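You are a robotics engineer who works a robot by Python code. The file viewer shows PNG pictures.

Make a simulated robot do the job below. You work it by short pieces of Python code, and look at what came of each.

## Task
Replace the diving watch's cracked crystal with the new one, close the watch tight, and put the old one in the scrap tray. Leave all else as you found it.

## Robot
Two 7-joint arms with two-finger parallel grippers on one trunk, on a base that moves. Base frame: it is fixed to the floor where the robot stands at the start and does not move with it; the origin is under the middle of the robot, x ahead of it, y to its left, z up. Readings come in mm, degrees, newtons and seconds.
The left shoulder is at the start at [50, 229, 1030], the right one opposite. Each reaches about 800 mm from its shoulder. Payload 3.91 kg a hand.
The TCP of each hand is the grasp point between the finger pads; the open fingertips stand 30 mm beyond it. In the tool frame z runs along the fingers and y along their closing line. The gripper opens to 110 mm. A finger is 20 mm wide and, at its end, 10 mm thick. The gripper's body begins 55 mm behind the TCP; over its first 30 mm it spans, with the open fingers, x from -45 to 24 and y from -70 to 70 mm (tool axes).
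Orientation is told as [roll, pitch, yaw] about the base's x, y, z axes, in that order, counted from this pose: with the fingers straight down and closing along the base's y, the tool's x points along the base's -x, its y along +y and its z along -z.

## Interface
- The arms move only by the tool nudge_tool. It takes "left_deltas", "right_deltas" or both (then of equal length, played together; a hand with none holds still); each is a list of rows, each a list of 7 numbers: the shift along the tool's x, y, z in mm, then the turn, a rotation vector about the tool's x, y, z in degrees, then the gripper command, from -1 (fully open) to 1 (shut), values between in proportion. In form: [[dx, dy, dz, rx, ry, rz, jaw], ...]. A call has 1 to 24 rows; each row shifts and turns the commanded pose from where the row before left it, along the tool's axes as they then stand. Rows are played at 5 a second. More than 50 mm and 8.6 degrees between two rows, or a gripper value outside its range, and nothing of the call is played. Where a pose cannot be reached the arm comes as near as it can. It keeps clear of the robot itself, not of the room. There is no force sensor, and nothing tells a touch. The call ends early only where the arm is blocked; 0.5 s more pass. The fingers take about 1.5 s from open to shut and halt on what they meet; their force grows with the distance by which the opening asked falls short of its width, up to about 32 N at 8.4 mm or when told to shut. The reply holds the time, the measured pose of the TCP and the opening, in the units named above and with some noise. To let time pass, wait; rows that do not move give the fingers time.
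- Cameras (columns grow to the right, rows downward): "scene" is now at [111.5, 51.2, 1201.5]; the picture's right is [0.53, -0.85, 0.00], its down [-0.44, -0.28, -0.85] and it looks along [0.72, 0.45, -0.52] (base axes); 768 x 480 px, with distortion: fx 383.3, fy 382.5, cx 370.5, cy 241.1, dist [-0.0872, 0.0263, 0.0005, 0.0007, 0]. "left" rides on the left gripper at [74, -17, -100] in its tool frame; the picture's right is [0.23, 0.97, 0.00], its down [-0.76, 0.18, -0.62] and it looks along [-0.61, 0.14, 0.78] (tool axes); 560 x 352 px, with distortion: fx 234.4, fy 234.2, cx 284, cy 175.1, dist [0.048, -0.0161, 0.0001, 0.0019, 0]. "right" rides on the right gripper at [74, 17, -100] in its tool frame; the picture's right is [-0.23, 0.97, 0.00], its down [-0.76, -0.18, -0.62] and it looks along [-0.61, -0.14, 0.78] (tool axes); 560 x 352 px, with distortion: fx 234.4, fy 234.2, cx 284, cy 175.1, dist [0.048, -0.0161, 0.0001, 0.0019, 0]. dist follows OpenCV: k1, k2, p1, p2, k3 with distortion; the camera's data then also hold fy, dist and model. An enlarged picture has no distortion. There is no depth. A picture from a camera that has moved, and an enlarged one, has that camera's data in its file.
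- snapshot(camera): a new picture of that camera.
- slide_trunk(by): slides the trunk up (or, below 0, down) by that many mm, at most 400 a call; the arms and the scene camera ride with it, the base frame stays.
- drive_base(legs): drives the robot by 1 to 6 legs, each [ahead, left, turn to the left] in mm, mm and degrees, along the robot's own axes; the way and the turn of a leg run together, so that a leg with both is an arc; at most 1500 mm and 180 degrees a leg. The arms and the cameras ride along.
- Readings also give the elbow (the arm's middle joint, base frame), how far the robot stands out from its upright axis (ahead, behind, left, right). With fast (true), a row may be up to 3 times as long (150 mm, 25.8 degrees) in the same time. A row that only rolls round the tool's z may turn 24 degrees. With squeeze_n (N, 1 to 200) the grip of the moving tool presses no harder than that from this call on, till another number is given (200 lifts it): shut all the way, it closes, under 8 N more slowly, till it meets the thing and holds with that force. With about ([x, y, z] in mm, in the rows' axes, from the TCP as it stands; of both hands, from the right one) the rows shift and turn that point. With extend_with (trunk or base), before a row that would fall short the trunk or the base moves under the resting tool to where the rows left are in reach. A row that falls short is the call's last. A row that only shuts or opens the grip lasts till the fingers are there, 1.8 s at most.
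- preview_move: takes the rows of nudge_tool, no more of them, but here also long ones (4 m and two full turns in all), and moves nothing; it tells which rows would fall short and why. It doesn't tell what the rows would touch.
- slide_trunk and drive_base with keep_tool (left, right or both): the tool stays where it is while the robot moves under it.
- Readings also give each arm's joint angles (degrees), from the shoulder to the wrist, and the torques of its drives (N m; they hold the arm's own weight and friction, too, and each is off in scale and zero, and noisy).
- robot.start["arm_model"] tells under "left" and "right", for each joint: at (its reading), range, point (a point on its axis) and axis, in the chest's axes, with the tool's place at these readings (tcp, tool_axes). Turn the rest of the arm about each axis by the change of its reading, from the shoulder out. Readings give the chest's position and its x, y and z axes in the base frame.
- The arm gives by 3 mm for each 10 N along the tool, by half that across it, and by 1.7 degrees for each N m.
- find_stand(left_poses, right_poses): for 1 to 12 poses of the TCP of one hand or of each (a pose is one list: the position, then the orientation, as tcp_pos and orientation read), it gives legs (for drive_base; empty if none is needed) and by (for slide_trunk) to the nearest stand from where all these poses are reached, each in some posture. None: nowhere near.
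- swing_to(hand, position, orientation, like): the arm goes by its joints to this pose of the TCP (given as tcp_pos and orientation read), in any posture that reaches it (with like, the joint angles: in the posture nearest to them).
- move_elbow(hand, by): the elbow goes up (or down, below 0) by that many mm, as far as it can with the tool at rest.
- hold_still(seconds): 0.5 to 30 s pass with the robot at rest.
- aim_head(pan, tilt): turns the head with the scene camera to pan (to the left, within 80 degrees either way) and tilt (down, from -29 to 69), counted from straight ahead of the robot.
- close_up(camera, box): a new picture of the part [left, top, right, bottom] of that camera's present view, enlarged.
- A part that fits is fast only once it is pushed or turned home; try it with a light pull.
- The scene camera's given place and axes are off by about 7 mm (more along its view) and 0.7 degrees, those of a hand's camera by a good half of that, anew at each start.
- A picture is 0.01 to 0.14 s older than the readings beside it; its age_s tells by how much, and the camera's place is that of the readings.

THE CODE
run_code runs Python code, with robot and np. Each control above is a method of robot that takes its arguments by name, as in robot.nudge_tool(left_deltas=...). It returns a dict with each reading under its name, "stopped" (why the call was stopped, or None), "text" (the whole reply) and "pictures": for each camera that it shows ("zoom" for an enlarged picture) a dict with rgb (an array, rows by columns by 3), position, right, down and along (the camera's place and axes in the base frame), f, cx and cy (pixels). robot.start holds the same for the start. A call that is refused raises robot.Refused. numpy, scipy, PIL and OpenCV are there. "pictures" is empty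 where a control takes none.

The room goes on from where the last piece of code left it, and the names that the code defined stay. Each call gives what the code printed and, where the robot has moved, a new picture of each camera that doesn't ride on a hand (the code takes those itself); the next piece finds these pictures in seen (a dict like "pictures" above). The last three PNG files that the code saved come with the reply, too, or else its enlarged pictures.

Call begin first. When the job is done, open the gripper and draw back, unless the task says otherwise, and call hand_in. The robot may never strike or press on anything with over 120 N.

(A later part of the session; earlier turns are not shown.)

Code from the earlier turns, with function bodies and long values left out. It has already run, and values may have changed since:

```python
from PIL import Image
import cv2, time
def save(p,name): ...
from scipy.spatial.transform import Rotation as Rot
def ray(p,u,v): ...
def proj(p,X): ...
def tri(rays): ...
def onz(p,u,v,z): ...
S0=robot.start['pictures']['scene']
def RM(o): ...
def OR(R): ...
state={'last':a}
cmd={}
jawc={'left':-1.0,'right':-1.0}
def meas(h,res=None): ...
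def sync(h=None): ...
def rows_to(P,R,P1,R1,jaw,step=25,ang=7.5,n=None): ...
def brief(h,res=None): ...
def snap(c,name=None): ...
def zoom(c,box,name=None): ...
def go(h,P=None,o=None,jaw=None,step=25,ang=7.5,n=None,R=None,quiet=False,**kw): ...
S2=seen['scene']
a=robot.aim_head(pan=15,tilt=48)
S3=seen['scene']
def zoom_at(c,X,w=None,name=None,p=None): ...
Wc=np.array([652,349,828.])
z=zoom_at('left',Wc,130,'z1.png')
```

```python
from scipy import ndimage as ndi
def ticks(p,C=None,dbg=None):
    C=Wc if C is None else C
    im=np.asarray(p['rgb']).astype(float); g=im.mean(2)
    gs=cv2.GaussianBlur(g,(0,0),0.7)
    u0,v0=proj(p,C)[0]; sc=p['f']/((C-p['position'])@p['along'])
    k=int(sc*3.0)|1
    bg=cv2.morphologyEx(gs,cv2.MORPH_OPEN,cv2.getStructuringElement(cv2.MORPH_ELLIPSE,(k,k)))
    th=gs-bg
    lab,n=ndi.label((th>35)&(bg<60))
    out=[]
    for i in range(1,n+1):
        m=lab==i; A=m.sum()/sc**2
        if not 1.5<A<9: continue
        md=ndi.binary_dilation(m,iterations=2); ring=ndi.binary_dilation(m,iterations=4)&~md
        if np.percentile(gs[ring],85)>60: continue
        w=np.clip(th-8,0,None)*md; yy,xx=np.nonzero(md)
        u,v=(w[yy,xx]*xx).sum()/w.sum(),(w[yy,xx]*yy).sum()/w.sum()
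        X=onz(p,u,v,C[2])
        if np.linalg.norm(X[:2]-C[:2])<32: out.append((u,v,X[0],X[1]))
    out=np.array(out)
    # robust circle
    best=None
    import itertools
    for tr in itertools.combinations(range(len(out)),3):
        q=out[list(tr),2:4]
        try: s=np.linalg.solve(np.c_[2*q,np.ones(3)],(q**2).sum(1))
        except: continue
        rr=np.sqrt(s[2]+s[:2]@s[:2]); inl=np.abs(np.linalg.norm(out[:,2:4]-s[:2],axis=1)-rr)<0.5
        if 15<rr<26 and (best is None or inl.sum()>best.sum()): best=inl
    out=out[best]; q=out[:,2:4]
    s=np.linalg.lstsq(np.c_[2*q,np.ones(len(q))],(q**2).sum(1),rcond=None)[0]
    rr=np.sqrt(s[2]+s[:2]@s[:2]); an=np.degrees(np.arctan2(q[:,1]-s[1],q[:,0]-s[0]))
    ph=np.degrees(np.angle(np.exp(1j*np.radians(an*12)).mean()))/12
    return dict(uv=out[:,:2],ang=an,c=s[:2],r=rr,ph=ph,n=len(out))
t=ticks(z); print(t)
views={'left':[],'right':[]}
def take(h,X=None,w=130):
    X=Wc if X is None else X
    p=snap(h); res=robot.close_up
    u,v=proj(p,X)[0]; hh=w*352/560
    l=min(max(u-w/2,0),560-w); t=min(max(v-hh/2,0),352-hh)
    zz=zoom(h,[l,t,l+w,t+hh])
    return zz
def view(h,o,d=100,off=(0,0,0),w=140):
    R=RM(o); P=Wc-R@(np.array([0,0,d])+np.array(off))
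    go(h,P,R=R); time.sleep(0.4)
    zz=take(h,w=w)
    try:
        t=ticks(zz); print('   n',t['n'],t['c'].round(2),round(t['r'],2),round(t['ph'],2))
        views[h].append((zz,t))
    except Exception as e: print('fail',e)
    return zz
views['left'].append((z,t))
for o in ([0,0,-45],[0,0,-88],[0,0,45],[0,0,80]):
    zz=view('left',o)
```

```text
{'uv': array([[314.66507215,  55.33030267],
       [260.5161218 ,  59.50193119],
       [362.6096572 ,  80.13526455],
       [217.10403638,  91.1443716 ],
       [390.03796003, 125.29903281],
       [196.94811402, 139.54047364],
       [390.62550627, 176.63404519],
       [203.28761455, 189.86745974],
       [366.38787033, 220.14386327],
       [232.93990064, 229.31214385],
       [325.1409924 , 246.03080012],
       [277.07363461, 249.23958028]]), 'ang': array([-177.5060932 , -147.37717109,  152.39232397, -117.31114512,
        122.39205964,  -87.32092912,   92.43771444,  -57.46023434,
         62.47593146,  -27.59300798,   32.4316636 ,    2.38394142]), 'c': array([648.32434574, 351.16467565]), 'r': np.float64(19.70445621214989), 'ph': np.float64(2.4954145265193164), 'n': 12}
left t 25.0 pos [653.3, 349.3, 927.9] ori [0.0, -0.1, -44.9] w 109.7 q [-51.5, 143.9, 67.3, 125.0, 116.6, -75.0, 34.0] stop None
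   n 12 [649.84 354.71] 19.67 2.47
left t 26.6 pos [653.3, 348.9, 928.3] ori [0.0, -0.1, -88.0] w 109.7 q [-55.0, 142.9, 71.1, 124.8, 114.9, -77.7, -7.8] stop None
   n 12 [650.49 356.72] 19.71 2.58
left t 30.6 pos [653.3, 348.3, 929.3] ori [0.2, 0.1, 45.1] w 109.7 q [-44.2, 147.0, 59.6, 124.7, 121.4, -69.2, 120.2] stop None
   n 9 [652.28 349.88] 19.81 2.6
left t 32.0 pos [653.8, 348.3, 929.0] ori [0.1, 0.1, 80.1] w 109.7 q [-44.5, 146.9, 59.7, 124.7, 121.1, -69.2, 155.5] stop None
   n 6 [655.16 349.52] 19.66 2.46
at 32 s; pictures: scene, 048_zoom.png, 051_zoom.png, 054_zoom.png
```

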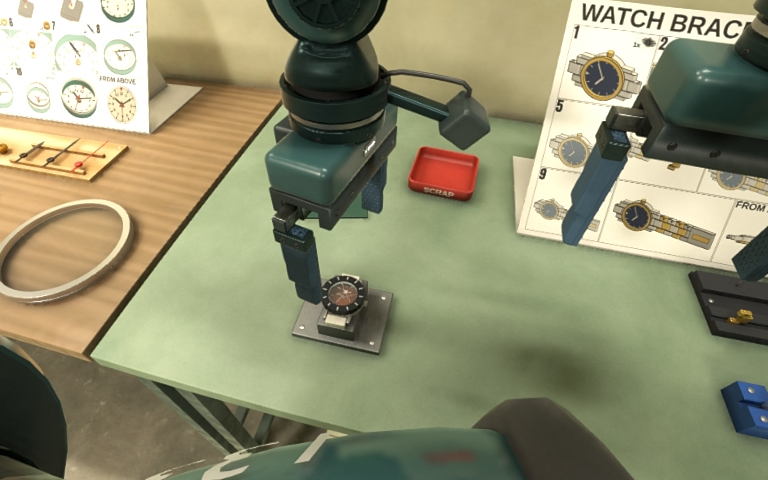

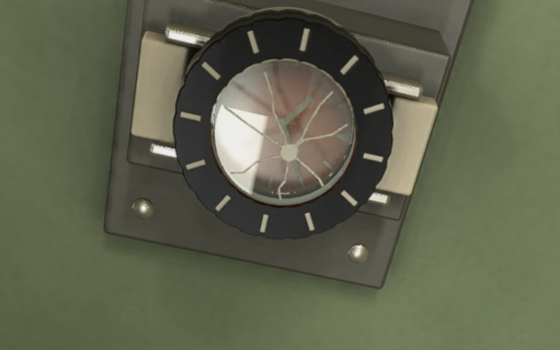

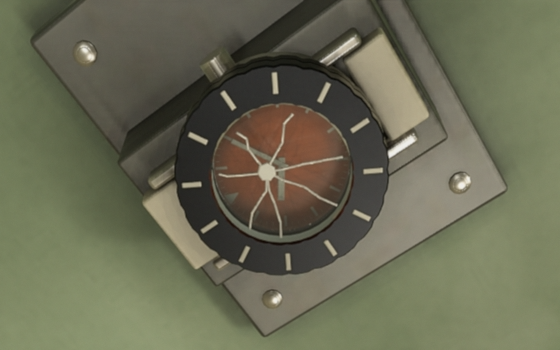

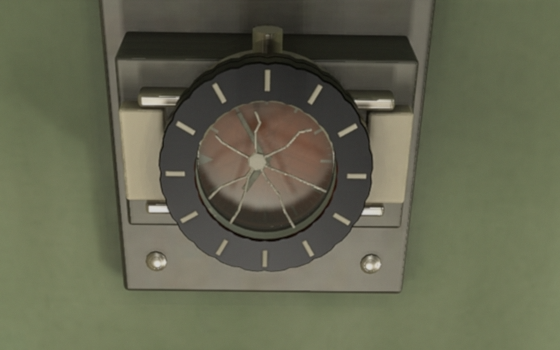

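```python
import inspect
def ticks(p,C=None,dark=85):
    C=Wc if C is None else C
    im=np.asarray(p['rgb']).astype(float); g=im.mean(2)
    gs=cv2.GaussianBlur(g,(0,0),0.7)
    sc=p['f']/((C-p['position'])@p['along'])
    k=int(sc*3.0)|1
    bg=cv2.morphologyEx(gs,cv2.MORPH_OPEN,cv2.getStructuringElement(cv2.MORPH_ELLIPSE,(k,k)))
    th=gs-bg
    lab,n=ndi.label((th>30)&(bg<dark))
    out=[]
    for i,sl in enumerate(ndi.find_objects(lab),1):
        m=lab==i; A=m.sum()/sc**2
        if not 1.2<A<9: continue
        md=ndi.binary_dilation(m,iterations=2); ring=ndi.binary_dilation(m,iterations=4)&~md
        if np.percentile(gs[ring],85)>dark: continue
        w=np.clip(th-8,0,None)*md; yy,xx=np.nonzero(md)
        u,v=(w[yy,xx]*xx).sum()/w.sum(),(w[yy,xx]*yy).sum()/w.sum()
        X=onz(p,u,v,C[2])
        if np.linalg.norm(X[:2]-C[:2])<32: out.append((u,v,X[0],X[1]))
    out=np.array(out); best=None
    import itertools
    for tr in itertools.combinations(range(len(out)),3):
        q=out[list(tr),2:4]
        try: s=np.linalg.solve(np.c_[2*q,np.ones(3)],(q**2).sum(1))
        except: continue
        rr=np.sqrt(s[2]+s[:2]@s[:2]); inl=np.abs(np.linalg.norm(out[:,2:4]-s[:2],axis=1)-rr)<0.4
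        if 17<rr<23 and (best is None or inl.sum()>best.sum()): best=inl
    out=out[best]; q=out[:,2:4]
    s=np.linalg.lstsq(np.c_[2*q,np.ones(len(q))],(q**2).sum(1),rcond=None)[0]
    rr=np.sqrt(s[2]+s[:2]@s[:2]); an=np.degrees(np.arctan2(q[:,1]-s[1],q[:,0]-s[0]))
    ph=np.degrees(np.angle(np.exp(1j*np.radians(an*12)).mean()))/12
    return dict(uv=out[:,:2],ang=an,c=s[:2],r=rr,ph=ph,n=len(out))
views['left']=[(zz,ticks(zz)) for zz,_ in views['left']]
print([t['n'] for _,t in views['left']])
for o,d,off in (([0,-25,0],100,(0,0,0)),([0,20,0],100,(0,0,0)),([-25,0,0],100,(0,0,0)),([20,0,0],100,(0,0,0)),([0,0,0],60,(0,0,0)),([0,0,-60],60,(0,0,0)),([0,0,60],60,(0,0,0)),([0,0,0],150,(-30,40,0)),([0,0,0],150,(-30,-40,0))):
    zz=view('left',o,d,off,w=150)
```

```text
[12, 12, 12, 12, 12]
STOPPED/SHORT time_s: 34.5
left_tcp_pos: [618.4, 348.9, 922.0]
left_orientation: [-2.5, -21.4, 13.2]
left_width: 109.7
left_joint angles: [-48.3, 146.5, 71.4, 144.0, 95.2, -74.6, 119.0]
left_joint torques: [9.15, 0.58, 3.49, -2.45, -0.3, -0.12, 0.14]
left_elbow: [575.5, 619.7, 1203.4]
left hand out of reach, approached as far as the arm can: row 11 (row 11: joint 2, 4 at its end (1 is at the shoulder); short by 4.0 mm and 6.0 degrees)
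right_tcp_pos: [652.8, 115.5, 1000.1]
right_orientation: [-0.2, 0.1, 0.2]
right_width: 110.2
right_joint angles: [148.4, 33.0, -122.3, 119.7, -45.7, 75.3, -113.7]
right_joint torques: [6.4, -0.62, 4.09, -3.79, 0.03, 0.02, 0.0]
right_elbow: [523.2, -148.1, 1255.8]
left joints allow a turn about the tool's z of: [290.0, -50.0]
trunk travel left (down, up): [-250.0, 253.0]
robot x, y, heading: [320.2, 233.8, 0.1]
stands out: [376.0, 295.0, 450.0, 453.0]
chest position: [321.5, 235.7, 1031.0]
chest axes: [[1.0, 0.0038, -0.0001], [-0.0038, 1.0, 0.0001], [0.0001, -0.0001, 1.0]]
head pan, tilt: [15.1, 48.0]
   n 12 [648.92 351.09] 19.56 2.44
left t 36.2 pos [685.0, 348.3, 920.3] ori [-0.2, 19.4, 0.2] w 109.7 q [-66.3, 146.9, 73.7, 105.7, 126.4, -89.6, 67.1] stop None
   n 12 [650.13 350.49] 19.72 2.46
DEVIATION [-2.5 -0.3 -2.5] 0.6
left t 38.4 pos [649.5, 391.0, 916.1] ori [-25.0, -0.6, 0.1] w 109.7 q [-47.6, 118.8, 55.8, 132.5, 119.1, -58.1, 59.5] stop None
   n 12 [650.35 351.17] 19.79 2.45
STOPPED/SHORT time_s: 40.0
left_tcp_pos: [649.5, 338.0, 919.9]
left_orientation: [5.4, -0.7, 0.6]
left_width: 109.7
left_joint angles: [-65.2, 146.8, 81.2, 124.0, 109.2, -88.4, 88.5]
left_joint torques: [12.39, 0.27, 4.91, -2.21, -0.02, 0.06, 0.02]
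left_elbow: [616.5, 620.7, 1137.6]
left hand out of reach, approached as far as the arm can: row 5 (row 5: joint 1, 2 at its end (1 is at the shoulder); short by 11.0 mm and 7.0 degrees)
right_tcp_pos: [652.8, 115.5, 1000.2]
right_orientation: [-0.2, 0.1, 0.2]
right_width: 110.2
right_joint angles: [148.5, 33.1, -122.2, 119.5, -45.4, 75.6, -113.9]
right_joint torques: [6.71, -1.03, 3.86, -3.96, -0.06, 0.0, -0.05]
right_elbow: [522.4, -148.5, 1255.7]
left joints allow a turn about the tool's z of: [260.0, -80.0]
trunk travel left (down, up): [-250.0, 253.0]
robot x, y, heading: [320.2, 233.8, 0.1]
stands out: [376.0, 295.0, 443.0, 454.0]
chest position: [321.1, 234.4, 1030.1]
chest axes: [[1.0, 0.0038, -0.0001], [-0.0038, 1.0, 0.0], [0.0001, 0.0, 1.0]]
head pan, tilt: [15.1, 48.0]
   n 12 [648.49 350.62] 19.61 2.48
left t 41.3 pos [651.5, 349.8, 887.4] ori [0.0, -0.3, -0.1] w 109.7 q [-63.9, 142.1, 72.5, 127.4, 105.7, -77.4, 84.2] stop None
   n 12 [649.46 351.24] 19.56 2.5
left t 43.3 pos [652.0, 350.2, 886.7] ori [0.2, -0.1, -60.1] w 109.7 q [-58.9, 143.5, 67.3, 127.1, 108.4, -73.3, 22.6] stop None
   n 12 [649.79 354.07] 19.57 2.38
left t 47.0 pos [653.8, 350.6, 888.2] ori [0.3, 0.0, 60.0] w 109.7 q [-51.1, 146.8, 59.0, 126.7, 113.1, -66.6, 139.4] stop None
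   n 12 [652.55 349.63] 19.62 2.39
STOPPED/SHORT time_s: 49.0
left_tcp_pos: [626.2, 316.9, 966.2]
left_orientation: [-0.2, 0.0, 7.4]
left_width: 109.7
left_joint angles: [-65.8, 146.7, 91.9, 124.2, 115.3, -90.9, 98.8]
left_joint torques: [11.04, -0.03, 5.38, -2.24, 0.08, 0.1, 0.08]
left_elbow: [618.0, 617.7, 1143.8]
left hand out of reach, approached as far as the arm can: row 8 (row 8: joint 1, 2 at its end (1 is at the shoulder); short by 14.0 mm and 8.0 degrees)
right_tcp_pos: [652.8, 115.6, 1000.1]
right_orientation: [-0.2, 0.1, 0.2]
right_width: 110.2
right_joint angles: [148.4, 33.0, -122.3, 119.7, -45.7, 75.2, -113.7]
right_joint torques: [6.46, -1.49, 3.57, -3.69, 0.0, -0.07, -0.04]
right_elbow: [522.3, -148.4, 1255.1]
left joints allow a turn about the tool's z of: [270.0, -70.0]
trunk travel left (down, up): [-250.0, 253.0]
robot x, y, heading: [320.2, 233.8, 0.1]
stands out: [376.0, 295.0, 439.0, 453.0]
chest position: [321.4, 235.1, 1030.7]
chest axes: [[1.0, 0.0038, -0.0001], [-0.0038, 1.0, 0.0], [0.0001, 0.0, 1.0]]
head pan, tilt: [15.1, 48.0]
   n 12 [649.83 350.27] 19.75 2.41
left t 50.2 pos [621.2, 388.2, 978.8] ori [-0.1, -0.1, 0.3] w 109.7 q [-55.3, 132.1, 84.1, 129.5, 120.6, -90.8, 80.5] stop None
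   n 12 [648.87 352.47] 19.72 2.55
at 50 s; pictures: scene, 076_zoom.png, 079_zoom.png, 082_zoom.png
```

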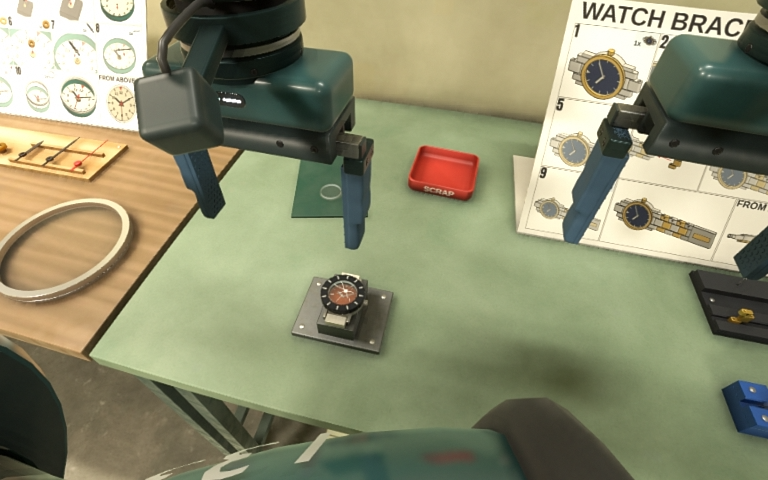

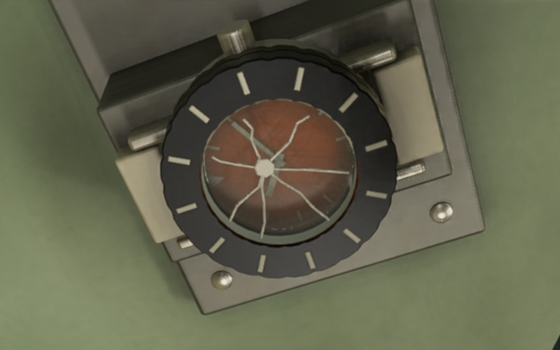

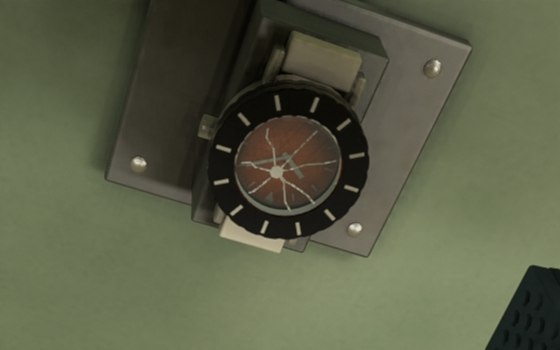

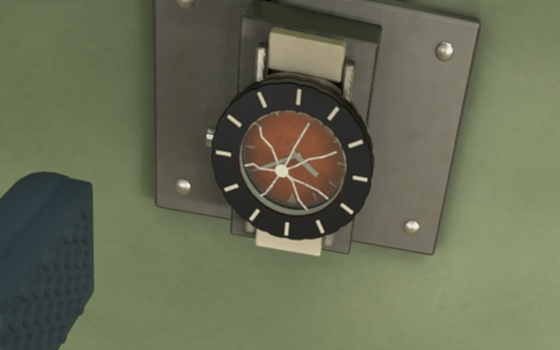

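```python
from scipy.optimize import least_squares
def corr(p,x):
    # x: 3 shift (camera axes), 3 rotvec deg (camera axes), [f scale]
    Rc=np.stack([p['right'],p['down'],p['along']],1)
    U,_,Vt=np.linalg.svd(Rc);Rc=U@Vt
    q=dict(p); q['position']=np.array(p['position'])+Rc@x[:3]
    Rn=Rc@Rot.from_rotvec(np.radians(x[3:6])).as_matrix()
    q['right'],q['down'],q['along']=Rn.T
    return q
def ringpts(c,r,ang): return np.c_[c[0]+r*np.cos(np.radians(ang)),c[1]+r*np.sin(np.radians(ang)),np.full(len(ang),c[2])]
def resid(x,vs):
    out=[]
    for p,t in vs:
        k=np.round((t['ang']-t['ph'])/30)
        X=ringpts(x[6:9],x[9],k*30+x[10])
        q=corr(p,x[:6]); sc=p['f']/((x[6:9]-q['position'])@q['along'])
        out.append(((proj(q,X)-t['uv'])/sc))
    return out
def solve(vs):
    x0=np.r_[np.zeros(6),Wc,19.7,2.5]
    s=least_squares(lambda x:np.r_[np.concatenate(resid(x,vs)).ravel(),x[:3]/30,x[3:6]/3],x0)
    print(s.x.round(3))
    for e in resid(s.x,vs): print(e.mean(0).round(2),e.std(0).round(3))
    return s.x
xl=solve(views['left'])
```

```text
[ 1.86300e+00  2.10800e+00 -1.89200e+00 -4.60000e-01 -7.00000e-02
 -2.86000e-01  6.52855e+02  3.53369e+02  8.27190e+02  2.01360e+01
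  2.69700e+00]
[-0.15  1.29] [0.069 0.117]
[-0.82 -0.33] [0.061 0.046]
[0.18 0.3 ] [0.033 0.051]
[ 0.04 -0.45] [0.08  0.066]
[0.8  0.28] [0.033 0.01 ]
[-0.74 -0.14] [0.1   0.029]
[0.82 0.12] [0.059 0.058]
[ 0.39 -0.38] [0.037 0.044]
[0.15 1.03] [0.028 0.087]
[-0.14  0.04] [0.026 0.03 ]
[ 0.35 -0.99] [0.07 0.11]
[-0.65 -0.11] [0.072 0.021]
[ 0.23 -0.39] [0.031 0.023]
[-0.44 -0.29] [0.034 0.048]
at 50 s; pictures: none, as the robot has not moved
```

```python
AM=robot.start['arm_model']
def fk(h,q):
    m=AM[h]; R=np.eye(3); t=np.zeros(3); el=None
    for i in range(7):
        a=np.array(m['axis'][i]);a=a/np.linalg.norm(a); pt=np.array(m['point'][i])
        Ri=Rot.from_rotvec(a*np.radians(q[i]-m['at'][i])).as_matrix()
        if i==3: el=R@pt+t
        t=R@(pt-Ri@pt)+t; R=R@Ri
    return R@np.array(m['tcp'])+t, R@np.array(m['tool_axes']).T, el
res=state['last']; ch=np.array(res['chest position'])
for h in ('left','right'):
    P,R,el=fk(h,res[h+'_joint angles']); print(P+ch,OR(R),res[h+'_tcp_pos'],res[h+'_orientation'])
def ik(h,P,R,ch,q0,wm=0.05):
    rg=np.array(AM[h]['range']); mid=rg.mean(1); half=(rg[:,1]-rg[:,0])/2
    def f(q):
        p,r,_=fk(h,q); return np.r_[p+ch-P,3*np.degrees(Rot.from_matrix(r.T@R).as_rotvec()),wm*10*((q-mid)/half)**5]
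    s=least_squares(f,np.clip(q0,rg[:,0]+1,rg[:,1]-1),bounds=(rg[:,0],rg[:,1]),max_nfev=80)
    return s.x,np.linalg.norm(s.fun[:6]),np.min(np.minimum(s.x-rg[:,0],rg[:,1]-s.x)),fk(h,s.x)[2]+ch
for dz in (0,100):
  c2=ch+[0,0,dz]
  for nm,P in (('watch',[653,353,852]),('cry',[854,436,815]),('tray',[920,285,830])):
    for q0 in ([-45,135,60,120,110,-70,70],[130,35,120,120,50,-70,100],[60,40,30,110,90,-90,50]):
        q,e,mg,el=ik('left',np.array(P,float),RM([0,0,0]),c2,np.array(q0,float)); print(dz,nm,q.round(),round(e,1),round(mg),el.round())
  q,e,mg,el=ik('right',np.array([653,353,852.]),RM([0,0,0]),c2,np.array(res['right_joint angles'])); print(dz,'right',q.round(),round(e,1),round(mg),el.round())
```

```text
[621.31573329 387.79196383 980.24277137] [-0.14372099  0.03575169 -0.13202901] [621.2, 388.2, 978.8] [-0.1, -0.1, 0.3]
[ 652.51822965  114.5023343  1002.1358553 ] [-0.05209933  0.00624945  0.03922726] [652.8, 115.6, 1000.3] [-0.2, 0.1, 0.2]
0 watch [-59. 146.  60. 128. 104. -66.  84.] 0.0 1 [ 604.  626. 1159.]
0 watch [138. -23. 147. 129.  74.  72. 103.] 132.0 0 [ 578.  354. 1233.]
0 watch [ 104.   40. -102.  128.   97.  -81.   87.] 0.0 16 [ 616.  648. 1086.]
0 cry [-66. 147.  49.  88. 113. -62.  42.] 14.3 0 [ 622.  621. 1127.]
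0 cry [117. -23. 147.  76.  50.  64. 152.] 22.4 0 [ 636.  354. 1149.]
0 cry [ 84.  37. -85.  83.  85. -90.  45.] 0.0 25 [ 629.  636. 1005.]
0 tray [-66. 147.  57.  95. 107. -46.  53.] 116.0 0 [ 622.  619. 1130.]
0 tray [103. -23. 147.  35.  48.  79. 172.] 44.1 0 [ 657.  354. 1080.]
0 tray [ 92.   4. -98.  46.  97. -86.  41.] 0.0 27 [ 682.  468. 1040.]
0 right [101.  -6. -98.  94. -79.  80. -82.] 0.0 17 [ 673.   57. 1088.]
100 watch [-66. 147.  46. 128.  88. -50.  88.] 19.9 0 [ 622.  621. 1226.]
100 watch [116. -23. 147. 121.  88.  70.  96.] 130.7 0 [ 639.  354. 1243.]
100 watch [ 70.  40. -88. 125.  72. -90.  85.] 0.0 19 [ 607.  650. 1047.]
100 cry [-66. 147.  34.  95. 111. -38.  45.] 54.4 0 [ 621.  624. 1223.]
100 cry [170. 147. 147. 127. -17. -65.  50.] 215.8 0 [342. 624. 865.]
100 cry [ 68.  34. -78.  78.  72. -86.  42.] 0.0 29 [ 621.  623. 1034.]
100 tray [-66. 147.  45.  99. 104. -32.  55.] 151.2 0 [ 622.  622. 1226.]
100 tray [170. 147. 147. 126.  -7. -45.  54.] 285.2 0 [342. 624. 865.]
100 tray [ 79.   2. -92.  40.  85. -80.  39.] 0.0 25 [ 676.  453. 1072.]
100 right [  83.   -6. -100.   91.  -97.   81.  -82.] 0.0 17 [ 675.   57. 1090.]
at 50 s; pictures: none, as the robot has not moved
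```

```python
go('left',[660,520,1040],[0,0,0])
q,e,mg,el=ik('left',np.array([680,520,1040.]),RM([0,0,0]),ch,np.array([104,40,-102,128,97,-81,87.])); print(q.round(),e,mg,el)
qa=np.array(state['last']['left_joint angles'])
for s in np.linspace(0,1,11):
    P,R,el=fk('left',qa+(q-qa)*s); print((P+ch).round(),(R[:,2]).round(2),(el+ch).round())
```

```text
left t 51.8 pos [659.7, 520.7, 1042.1] ori [-0.2, 0.0, 0.3] w 109.7 q [-40.1, 115.3, 72.3, 115.8, 121.2, -105.8, 52.3] stop None
[ 141.   62. -112.  113.  120. -103.   50.] 0.0011158711342629136 11.71396252799292 [ 479.32717436  729.5864254  1151.20468768]
[ 661.  521. 1043.] [-0. -0. -1.] [ 473.  737. 1141.]
[ 650.  565. 1048.] [ 0.03 -0.02 -1.  ] [ 428.  750. 1138.]
[ 639.  597. 1043.] [ 0.05 -0.09 -0.99] [ 394.  762. 1118.]
[ 632.  614. 1030.] [ 0.06 -0.19 -0.98] [ 376.  770. 1089.]
[ 634.  614. 1015.] [ 0.06 -0.29 -0.96] [ 377.  774. 1059.]
[ 644.  598. 1004.] [ 0.05 -0.36 -0.93] [ 394.  774. 1036.]
[ 656.  573. 1000.] [ 0.01 -0.4  -0.92] [ 422.  771. 1027.]
[ 667.  545. 1003.] [-0.02 -0.37 -0.93] [ 453.  764. 1036.]
[ 675.  523. 1011.] [-0.04 -0.29 -0.96] [ 477.  755. 1063.]
[ 679.  513. 1023.] [-0.03 -0.16 -0.99] [ 488.  743. 1104.]
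[ 680.  520. 1040.] [ 0. -0. -1.] [ 479.  730. 1151.]
at 52 s; pictures: scene
```

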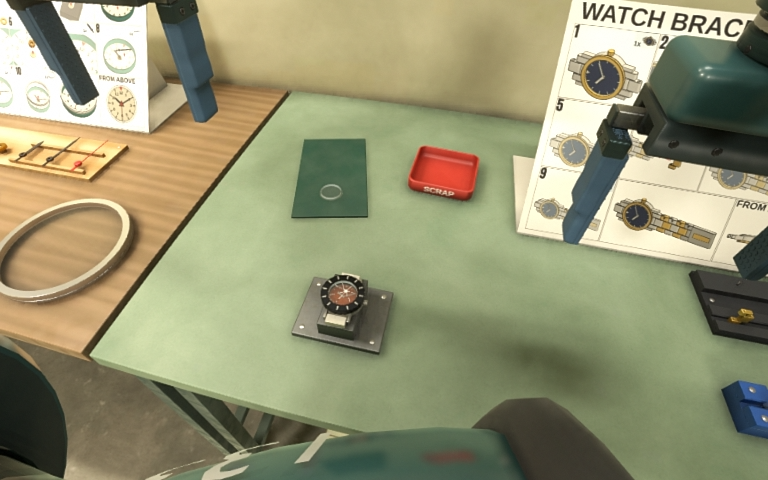

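```python
a=robot.swing_to(hand='left',position=[680,520,1040],orientation=[0,0,0],like=[float(x) for x in q]); state['last']=a; sync('left'); brief('left')
Cc=np.array([854,436,787.])
go('left',[800,450,930],[0,0,0])
go('left',[854,436,870],[0,0,0])
time.sleep(.4)
Lc1=zoom_at('left',Cc,120,'z1.png')
print(state['last']['left_elbow'])
```

```text
left t 57.9 pos [679.5, 519.8, 1040.7] ori [-0.3, 0.0, -0.2] w 109.7 q [136.4, 62.5, -106.3, 112.2, 119.4, -105.2, 50.3] stop None
left t 60.0 pos [800.8, 451.6, 929.5] ori [0.4, -0.1, 0.3] w 109.7 q [117.9, 42.5, -112.6, 95.6, 109.6, -85.5, 48.4] stop None
DEVIATION [ 0.9  3.2 -2.6] 0.5
left t 61.3 pos [854.9, 439.2, 867.4] ori [0.4, -0.1, 0.3] w 109.7 q [108.7, 34.1, -114.2, 82.1, 107.1, -79.5, 43.1] stop None
[628.3, 623.6, 1109.5]
at 61 s; pictures: scene, z1.png
```

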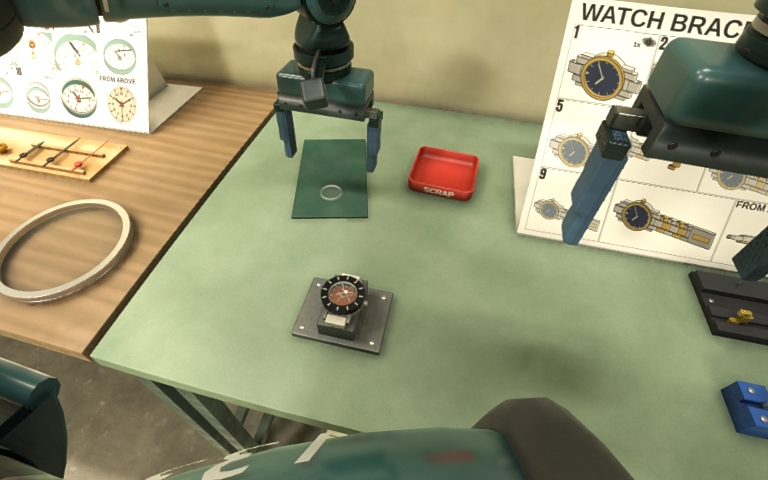

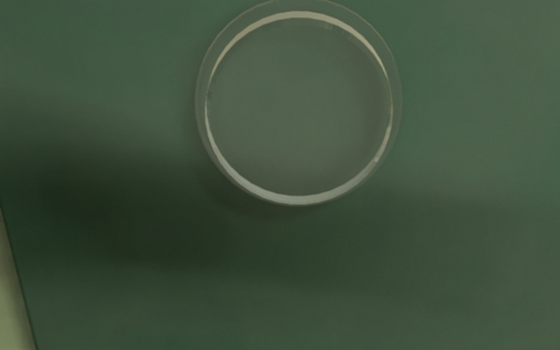

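```python
def trim(h,tol=0.25,atol=0.15,it=3,quiet=False,**kw):
    P1,R1=cmd[h]
    for i in range(it):
        Pm,Rm=meas(h)
        e=P1-Pm; rv=np.degrees(Rot.from_matrix(Rm.T@R1).as_rotvec())
        if np.linalg.norm(e)<tol and np.linalg.norm(rv)<atol: break
        if np.linalg.norm(e)>8: print('too far to trim',e);break
        state['last']=robot.nudge_tool(**{h+'_deltas':[[float(x) for x in np.r_[Rm.T@e,rv,jawc[h]]]]},**kw)
        if not quiet: print('  trim',e.round(2),rv.round(2),'->',(meas(h)[0]-P1).round(2))
    if not quiet: brief(h)
for i in range(3):
    a=robot.nudge_tool(left_deltas=[[0,0,0,0,0,0,-1]]); state['last']=a; brief('left')
trim('left')
cv=[]
def cview(o,d,C,name=None,w=110):
    R=RM(o); go('left',C-R@np.array([0,0,d]),R=R,quiet=True); trim('left',quiet=True,it=1); brief('left'); time.sleep(.3)
    p=snap('left'); q=corr(p,xl[:6]); u,v=proj(q,C)[0]; hh=w*352/560
    l=min(max(u-w/2,0),560-w); t=min(max(v-hh/2,0),352-hh)
    return zoom('left',[l,t,l+w,t+hh],name)
X=onz(corr(Lc1,xl[:6]),299,103,784); print(X)
Cc=X
cv.append(cview([0,0,0],60,Cc,'z1.png'))
cv.append(cview([0,0,-80],60,Cc,'z2.png'))
cv.append(cview([0,-30,0],70,Cc,'z3.png'))
```

```text
left t 61.5 pos [854.8, 439.1, 867.6] ori [0.4, -0.2, 0.3] w 109.7 q [108.7, 34.2, -114.2, 82.2, 107.0, -79.4, 43.2] stop None
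left t 61.8 pos [854.8, 439.1, 867.8] ori [0.4, -0.2, 0.3] w 109.7 q [108.7, 34.2, -114.2, 82.2, 107.0, -79.4, 43.2] stop None
left t 62.1 pos [854.8, 439.1, 867.9] ori [0.4, -0.2, 0.3] w 109.7 q [108.7, 34.2, -114.2, 82.2, 107.0, -79.4, 43.2] stop None
  trim [-0.8 -3.1  2.1] [0.4 0.2 0.3] -> [ 0.2 -2.6  0.6]
  trim [-0.2  2.6 -0.6] [ 0.2 -0.2 -0.1] -> [-1.1  1.8  0.2]
  trim [ 1.1 -1.8 -0.2] [-0.2 -0.2 -0.2] -> [ 0.6 -1.   0.5]
left t 63.7 pos [854.6, 435.0, 870.5] ori [-0.1, -0.3, 0.4] w 109.7 q [108.7, 34.3, -113.7, 82.6, 107.1, -79.3, 43.6] stop None
[845.34675506 438.64859445 784.        ]
left t 65.1 pos [846.1, 438.7, 844.3] ori [0.2, 0.3, -0.2] w 109.7 q [106.4, 35.6, -114.5, 85.1, 104.9, -77.2, 44.5] stop None
left t 68.5 pos [846.2, 438.5, 844.1] ori [0.1, -0.1, -80.1] w 109.7 q [103.2, 36.9, -109.5, 85.4, 101.6, -79.5, -34.7] stop None
left t 72.1 pos [810.1, 439.2, 843.6] ori [0.0, -29.9, 0.0] w 109.7 q [106.2, 51.1, -113.0, 118.6, 64.3, -65.6, 74.7] stop None
at 72 s; pictures: scene, z1.png, z2.png, z3.png
```

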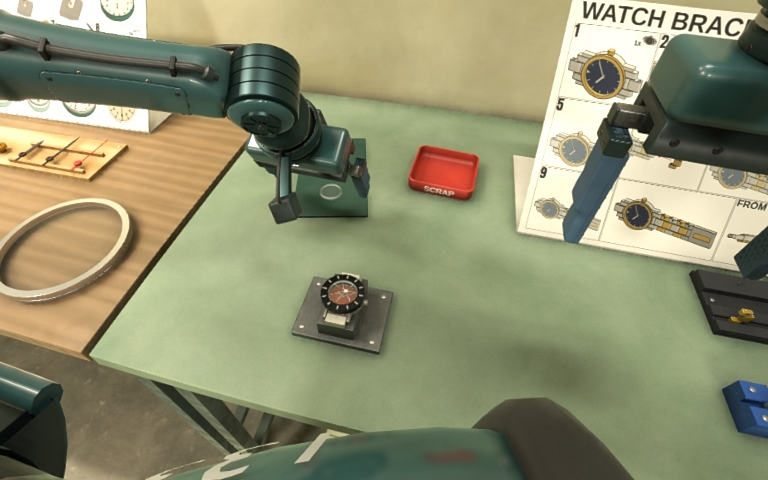

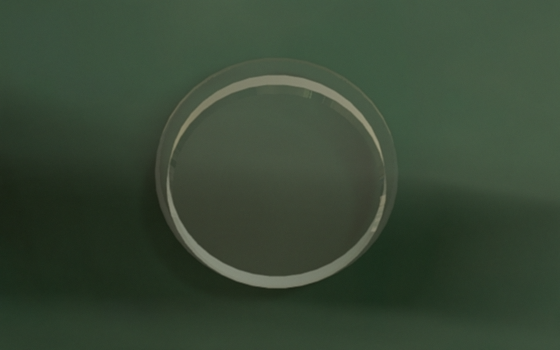

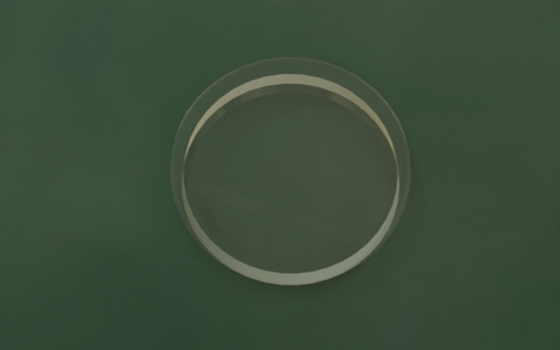

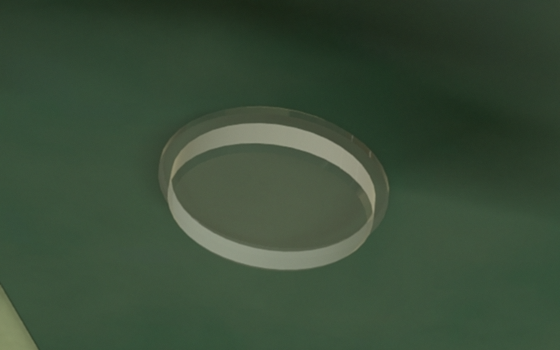

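```python
from scipy.optimize import minimize
TH=np.linspace(0,360,144,endpoint=False)
def gradimg(p,s):
    g=np.asarray(p['rgb']).astype(float)
    gx=np.stack([ndi.gaussian_filter(g[...,c],s,order=(0,1)) for c in range(3)],-1); gy=np.stack([ndi.gaussian_filter(g[...,c],s,order=(1,0)) for c in range(3)],-1)
    return gx,gy
def escore(q,G,c,r,th=TH):
    uv=proj(q,ringpts(c,r,th)); uv2=proj(q,ringpts(c,r,th+0.5)); t=uv2-uv; t/=np.linalg.norm(t,axis=1)[:,None]
    gx=np.stack([ndi.map_coordinates(G[0][...,k],[uv[:,1],uv[:,0]],order=1) for k in range(3)],1)
    gy=np.stack([ndi.map_coordinates(G[1][...,k],[uv[:,1],uv[:,0]],order=1) for k in range(3)],1)
    return np.sqrt(np.linalg.norm(gx*t[:,1:2]-gy*t[:,0:1],axis=1)).mean()
def overlay(q,circs,name=None,k=2,gain=1.0):
    im=cv2.resize(np.clip(np.asarray(q['rgb'])*gain,0,255).astype(np.uint8),None,fx=k,fy=k,interpolation=cv2.INTER_CUBIC)
    cols=[(255,0,0),(0,255,255),(255,255,0),(255,0,255),(0,255,0),(0,0,255)]
    for i,(c,r) in enumerate(circs):
        for u,v in proj(q,ringpts(c,r,np.arange(0,360,6.))):
            cv2.circle(im,(int(round(((u+.5)*k-.5)*8)),int(round(((v+.5)*k-.5)*8))),8,cols[i%6],-1,cv2.LINE_AA,3)
    if name: Image.fromarray(im).save(name)
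    return im
def fitcry(q,c0,fix=None):
    # c0 = centre of top face; params x,y,r2,h(top->flange top),r1,hf(top->flange bottom)
    x=np.array([c0[0],c0[1],15.2,3.0,17.0,4.5])
    for s in (4,2,1):
        G=gradimg(q,s)
        f=lambda x:-(escore(q,G,[x[0],x[1],c0[2]],x[2])+escore(q,G,[x[0],x[1],c0[2]-x[3]],x[2])+(s<3)*0.5*escore(q,G,[x[0],x[1],c0[2]-x[5]],x[4]))
        x=minimize(f,x,method='Nelder-Mead',options=dict(initial_simplex=np.vstack([x,x+np.eye(6)*0.15*s]),xatol=.01,fatol=1e-4)).x
    return x
for i,(p,uv) in enumerate(zip(cv,((277,187),(291,184),(272,206)))):
    q=corr(p,xl[:6]); c0=onz(q,*uv,787)
    x=fitcry(q,c0); print(c0.round(2),x.round(2))
    overlay(q,[([x[0],x[1],787],x[2]),([x[0],x[1],787-x[3]],x[2]),([x[0],x[1],787-x[5]],x[4])],f'z{i}.png',gain=1.8)
```

```text
[846.06 438.35 787.  ] [846.85 438.4   15.75   3.68  15.75   3.67]
[846.86 439.16 787.  ] [847.07 438.26  15.68   3.61  15.69   3.62]
[849.54 438.61 787.  ] [850.95 438.5   15.98   3.6   18.16   1.61]
at 72 s; pictures: z0.png, z1.png, z2.png
```

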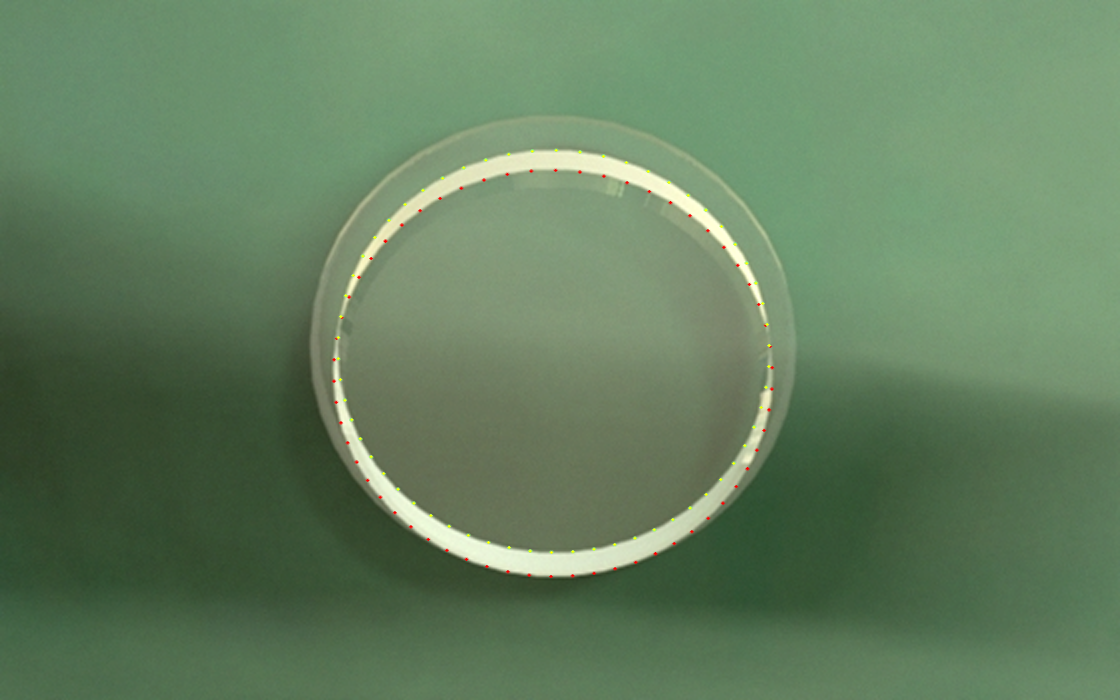

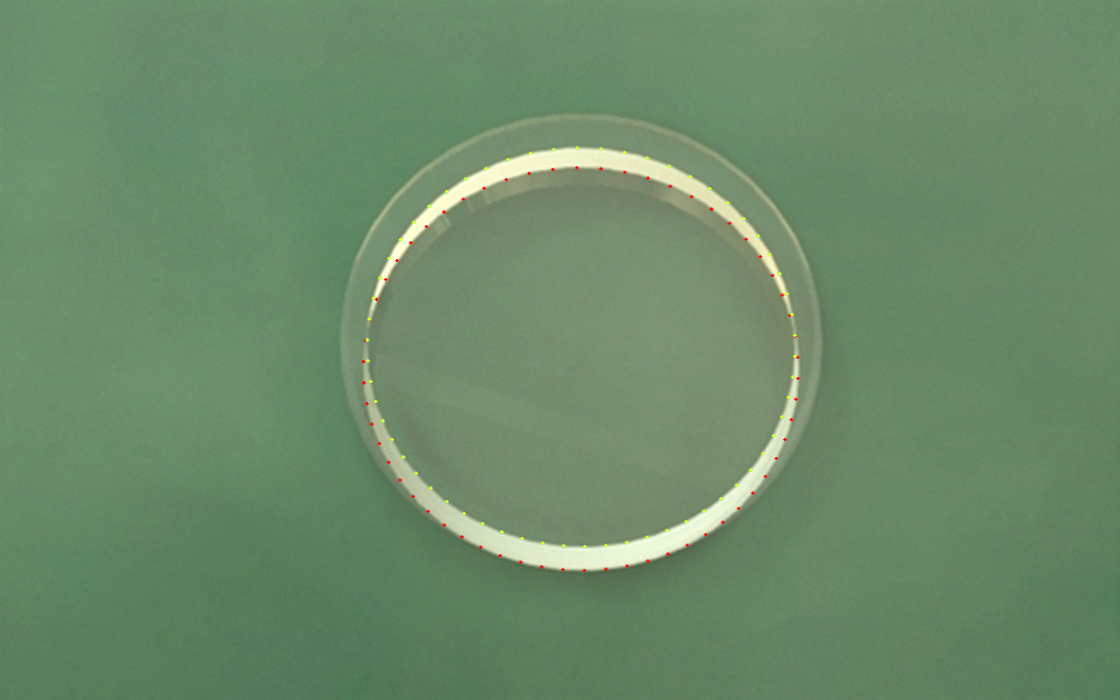

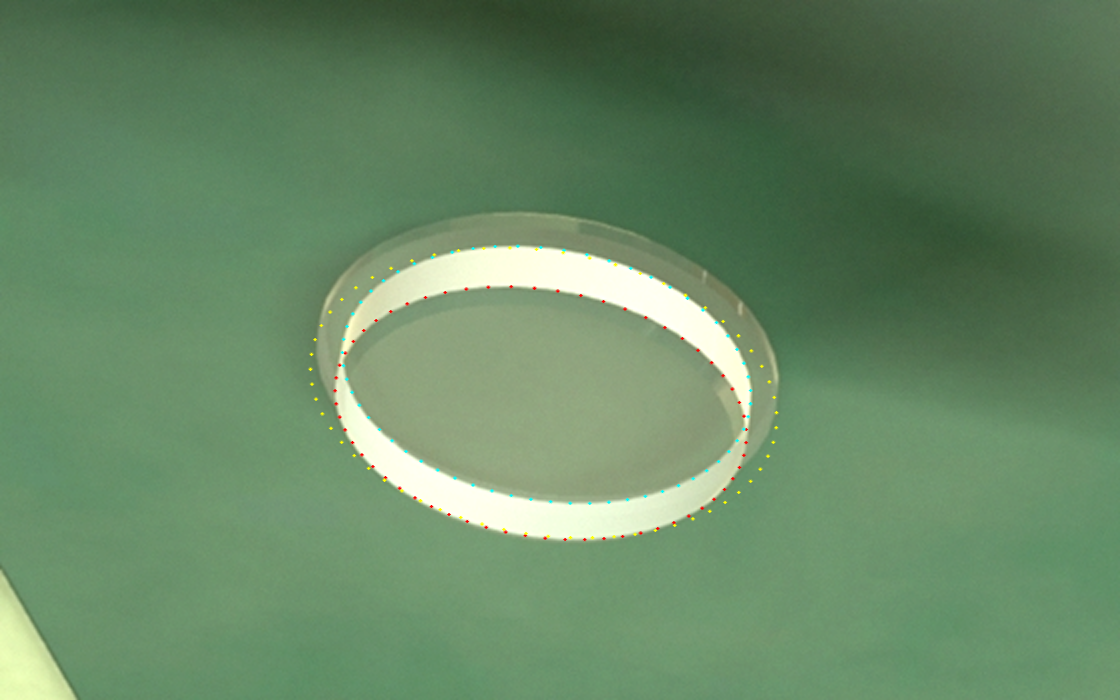

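```python
def trim(h,tol=0.3,atol=0.2,it=3,quiet=False,gain=0.55,**kw):
    P1,R1=cmd[h]
    for i in range(it):
        Pm,Rm=meas(h)
        e=P1-Pm; rv=np.degrees(Rot.from_matrix(Rm.T@R1).as_rotvec())
        if np.linalg.norm(e)<tol and np.linalg.norm(rv)<atol: break
        if np.linalg.norm(e)>8: print('too far to trim',e);break
        state['last']=robot.nudge_tool(**{h+'_deltas':[[float(x) for x in np.r_[gain*Rm.T@e,gain*rv,jawc[h]]]]},**kw)
        if not quiet: print('  trim',e.round(2),rv.round(2),'->',(meas(h)[0]-P1).round(2))
    if not quiet: brief(h)
Wc=np.array([652.9,353.4,827.2])
go('left',[780,430,930],[0,0,0])
old_left=views['left']; views['left']=[]
pics=[]
for o,d in (([0,0,0],100),([0,0,0],60),([0,0,-60],60),([0,-35,-90],80),([0,0,-120],70),([0,-30,-45],80),([0,0,60],60),([0,20,0],80),([20,0,0],80),([-20,0,0],80)):
    pics.append(view('left',o,d,w=150))
save(pics[3],'z0.png');save(pics[5],'z1.png')
xl2=solve(views['left'])
```

```text
DEVIATION [-2.6  2.1 -0.4] 0.4
left t 73.4 pos [777.4, 432.1, 929.6] ori [-0.2, -0.3, -0.1] w 109.7 q [114.3, 43.8, -105.2, 101.4, 107.2, -88.4, 54.8] stop None
left t 75.0 pos [652.6, 352.6, 924.9] ori [0.1, -0.5, -0.1] w 109.7 q [118.5, 39.3, -102.4, 126.0, 110.8, -82.5, 82.6] stop None
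   n 12 [650.56 351.92] 19.73 2.46
DEVIATION [-2.3 -1.2 -1.2] 0.4
left t 75.8 pos [650.6, 352.2, 886.0] ori [0.0, -0.4, -0.1] w 109.7 q [114.8, 38.8, -106.4, 127.9, 104.7, -78.2, 84.5] stop None
   n 12 [649.32 351.12] 19.73 2.54
left t 77.8 pos [651.1, 352.3, 886.5] ori [0.2, -0.1, -60.2] w 109.7 q [109.6, 39.8, -101.2, 127.7, 102.7, -82.2, 25.1] stop None
   n 12 [650.82 354.85] 19.7 2.51
left t 80.2 pos [651.3, 399.2, 892.0] ori [0.5, -35.0, -90.2] w 109.7 q [98.4, 73.0, -94.5, 132.2, 113.5, -61.2, -35.9] stop None
   n 12 [650.32 358.17] 19.31 2.48
left t 82.1 pos [651.0, 352.5, 896.7] ori [0.0, 0.3, -120.0] w 109.7 q [108.4, 39.9, -97.4, 127.1, 103.8, -85.4, -34.5] stop None
   n 12 [652.05 356.36] 19.73 2.46
STOPPED/SHORT time_s: 84.0
left_tcp_pos: [633.9, 373.1, 894.7]
left_orientation: [4.5, -22.2, -66.8]
left_width: 109.7
left_joint angles: [108.1, 61.3, -98.4, 144.2, 90.4, -67.4, 18.2]
left_joint torques: [8.75, -1.58, 4.78, -1.65, -0.24, 0.4, 0.1]
left_elbow: [528.9, 725.5, 1080.8]
left hand out of reach, approached as far as the arm can: row 9 (row 9: joint 4 at its end (1 is at the shoulder); short by 6.0 mm and 7.0 degrees)
right_tcp_pos: [652.6, 115.7, 1000.1]
right_orientation: [-0.3, 0.1, 0.2]
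right_width: 110.2
right_joint angles: [148.2, 33.0, -122.4, 119.9, -45.8, 75.1, -113.6]
right_joint torques: [6.31, -1.86, 3.79, -4.29, 0.01, 0.03, 0.02]
right_elbow: [524.5, -147.5, 1256.6]
left joints allow a turn about the tool's z of: [190.0, -150.0]
trunk travel left (down, up): [-250.0, 253.0]
robot x, y, heading: [320.2, 233.8, 0.1]
stands out: [381.0, 295.0, 552.0, 453.0]
chest position: [321.5, 234.9, 1030.4]
chest axes: [[1.0, 0.0038, 0.0001], [-0.0038, 1.0, -0.0002], [-0.0001, 0.0002, 1.0]]
head pan, tilt: [15.1, 48.0]
   n 12 [649.15 356.  ] 19.52 2.48
left t 87.9 pos [651.1, 353.4, 888.6] ori [0.2, 0.4, 60.0] w 109.7 q [111.2, 39.7, -102.0, 127.1, 104.6, -81.8, 144.3] stop None
   n 12 [653.24 350.52] 19.69 2.53
left t 90.3 pos [678.2, 353.3, 903.4] ori [-0.1, 20.1, -0.2] w 109.7 q [101.9, 35.9, -94.9, 107.5, 118.9, -95.6, 71.5] stop None
   n 12 [651.73 352.29] 19.77 2.48
left t 91.6 pos [653.1, 326.5, 904.1] ori [20.0, -0.2, -0.5] w 109.7 q [110.6, 21.0, -99.7, 117.6, 107.0, -99.5, 92.8] stop None
   n 12 [649.95 351.52] 19.61 2.55
left t 93.3 pos [653.4, 381.0, 903.1] ori [-20.3, 0.0, -0.2] w 109.7 q [101.0, 60.0, -90.2, 131.3, 106.8, -74.3, 70.4] stop None
   n 12 [650.17 351.18] 19.8 2.41
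[ 2.36600e+00  3.06300e+00 -2.14500e+00  6.30000e-02 -5.60000e-01
  7.42000e-01  6.52689e+02  3.53454e+02  8.26299e+02  2.02030e+01
  1.56200e+00]
[-0.22 -0.03] [0.029 0.05 ]
[0.36 0.84] [0.13  0.108]
[-0.8  -0.56] [0.045 0.062]
[0.33 0.09] [0.06  0.119]
[ 0.24 -0.15] [0.05  0.028]
[-0.05  0.12] [0.05  0.071]
[ 0.18 -0.18] [0.041 0.032]
[-0.33 -0.99] [0.043 0.078]
[-0.32  0.18] [0.037 0.087]
[0.6 0.7] [0.041 0.054]
at 93 s; pictures: scene, z0.png, z1.png
```

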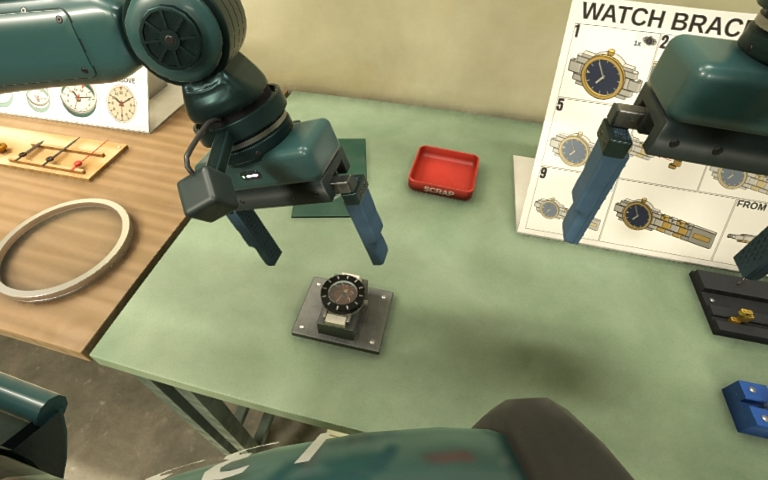

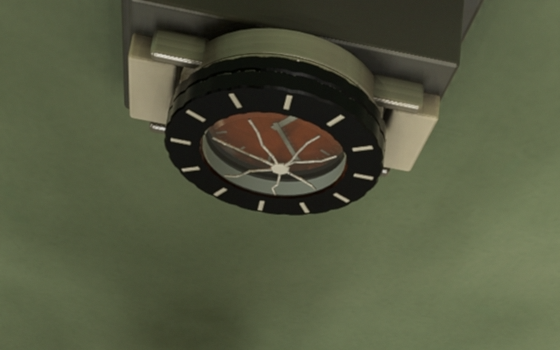

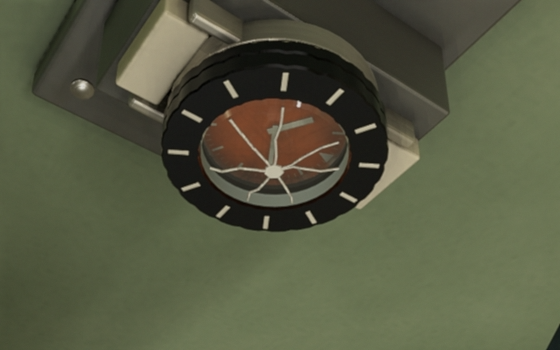

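```python
xl3=solve(views['left']+old_left)
go('left',[720,500,900],[0,0,0])
def jaw(h,w,**kw):
    jawc[h]=float(1-2*w/110.)
    res=robot.nudge_tool(**{h+'_deltas':[[0,0,0,0,0,0,jawc[h]]]},**kw); state['last']=res; return res[h+'_width']
fing={'left':[],'right':[]}
for i,w in enumerate((60,32,0)):
    ww=jaw('left',w); time.sleep(.3)
    p=snap('left'); P,R=meas('left'); u,v=proj(p,P+R@[0,0,25])[0]
    zz=zoom('left',[u-75,v-47,u+75,v+47]); fing['left'].append((zz,ww,P,R)); print(ww)
    im=cv2.resize(np.clip(zz['rgb']*1.6,0,255).astype(np.uint8),None,fx=2,fy=2,interpolation=cv2.INTER_CUBIC)
    for xx,col in ((xl3,(255,0,0)),(np.zeros(6),(255,255,0))):
        for pt in ([10,ww/2,30],[-10,ww/2,30],[10,-ww/2,30],[-10,-ww/2,30]):
            a_,b_=proj(corr(zz,xx[:6]),P+R@pt)[0]; cv2.circle(im,(int(a_*2+.5),int(b_*2+.5)),2,col,-1)
    Image.fromarray(im).save(f'z{i}.png')
```

```text
[ 1.41800e+00  9.19000e-01 -2.19200e+00 -6.94000e-01 -2.80000e-02
 -4.50000e-02  6.52825e+02  3.53391e+02  8.26746e+02  2.01760e+01
  2.51200e+00]
[-0.32 -0.61] [0.077 0.061]
[0.16 0.83] [0.084 0.149]
[-0.81 -0.56] [0.044 0.026]
[ 0.35 -0.05] [0.055 0.045]
[ 0.33 -0.42] [0.022 0.017]
[-0.01  0.09] [0.018 0.07 ]
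[-0.04 -0.38] [0.034 0.017]
[-0.45 -1.49] [0.103 0.143]
[-0.29 -0.15] [0.072 0.034]
[0.31 0.33] [0.029 0.044]
[-0.13  1.45] [0.063 0.139]
[-0.83 -0.17] [0.059 0.023]
[0.15 0.48] [0.031 0.063]
[ 0.08 -0.28] [0.081 0.085]
[0.85 0.48] [0.038 0.025]
[-0.65 -0.1 ] [0.066 0.048]
[0.82 0.42] [0.052 0.047]
[ 0.61 -0.16] [0.054 0.059]
[0.17 1.18] [0.026 0.115]
[0.02 0.33] [0.02  0.051]
[ 0.45 -0.7 ] [0.06  0.065]
[-0.48  0.21] [0.063 0.074]
[ 0.21 -0.56] [0.027 0.012]
[-0.47 -0.2 ] [0.052 0.033]
left t 94.9 pos [719.1, 499.2, 900.8] ori [-0.2, 0.1, -0.5] w 109.7 q [103.3, 62.5, -94.2, 116.5, 99.1, -93.9, 53.5] stop None
60.4
31.9
0.1
at 97 s; pictures: scene, z0.png, z1.png, z2.png
```

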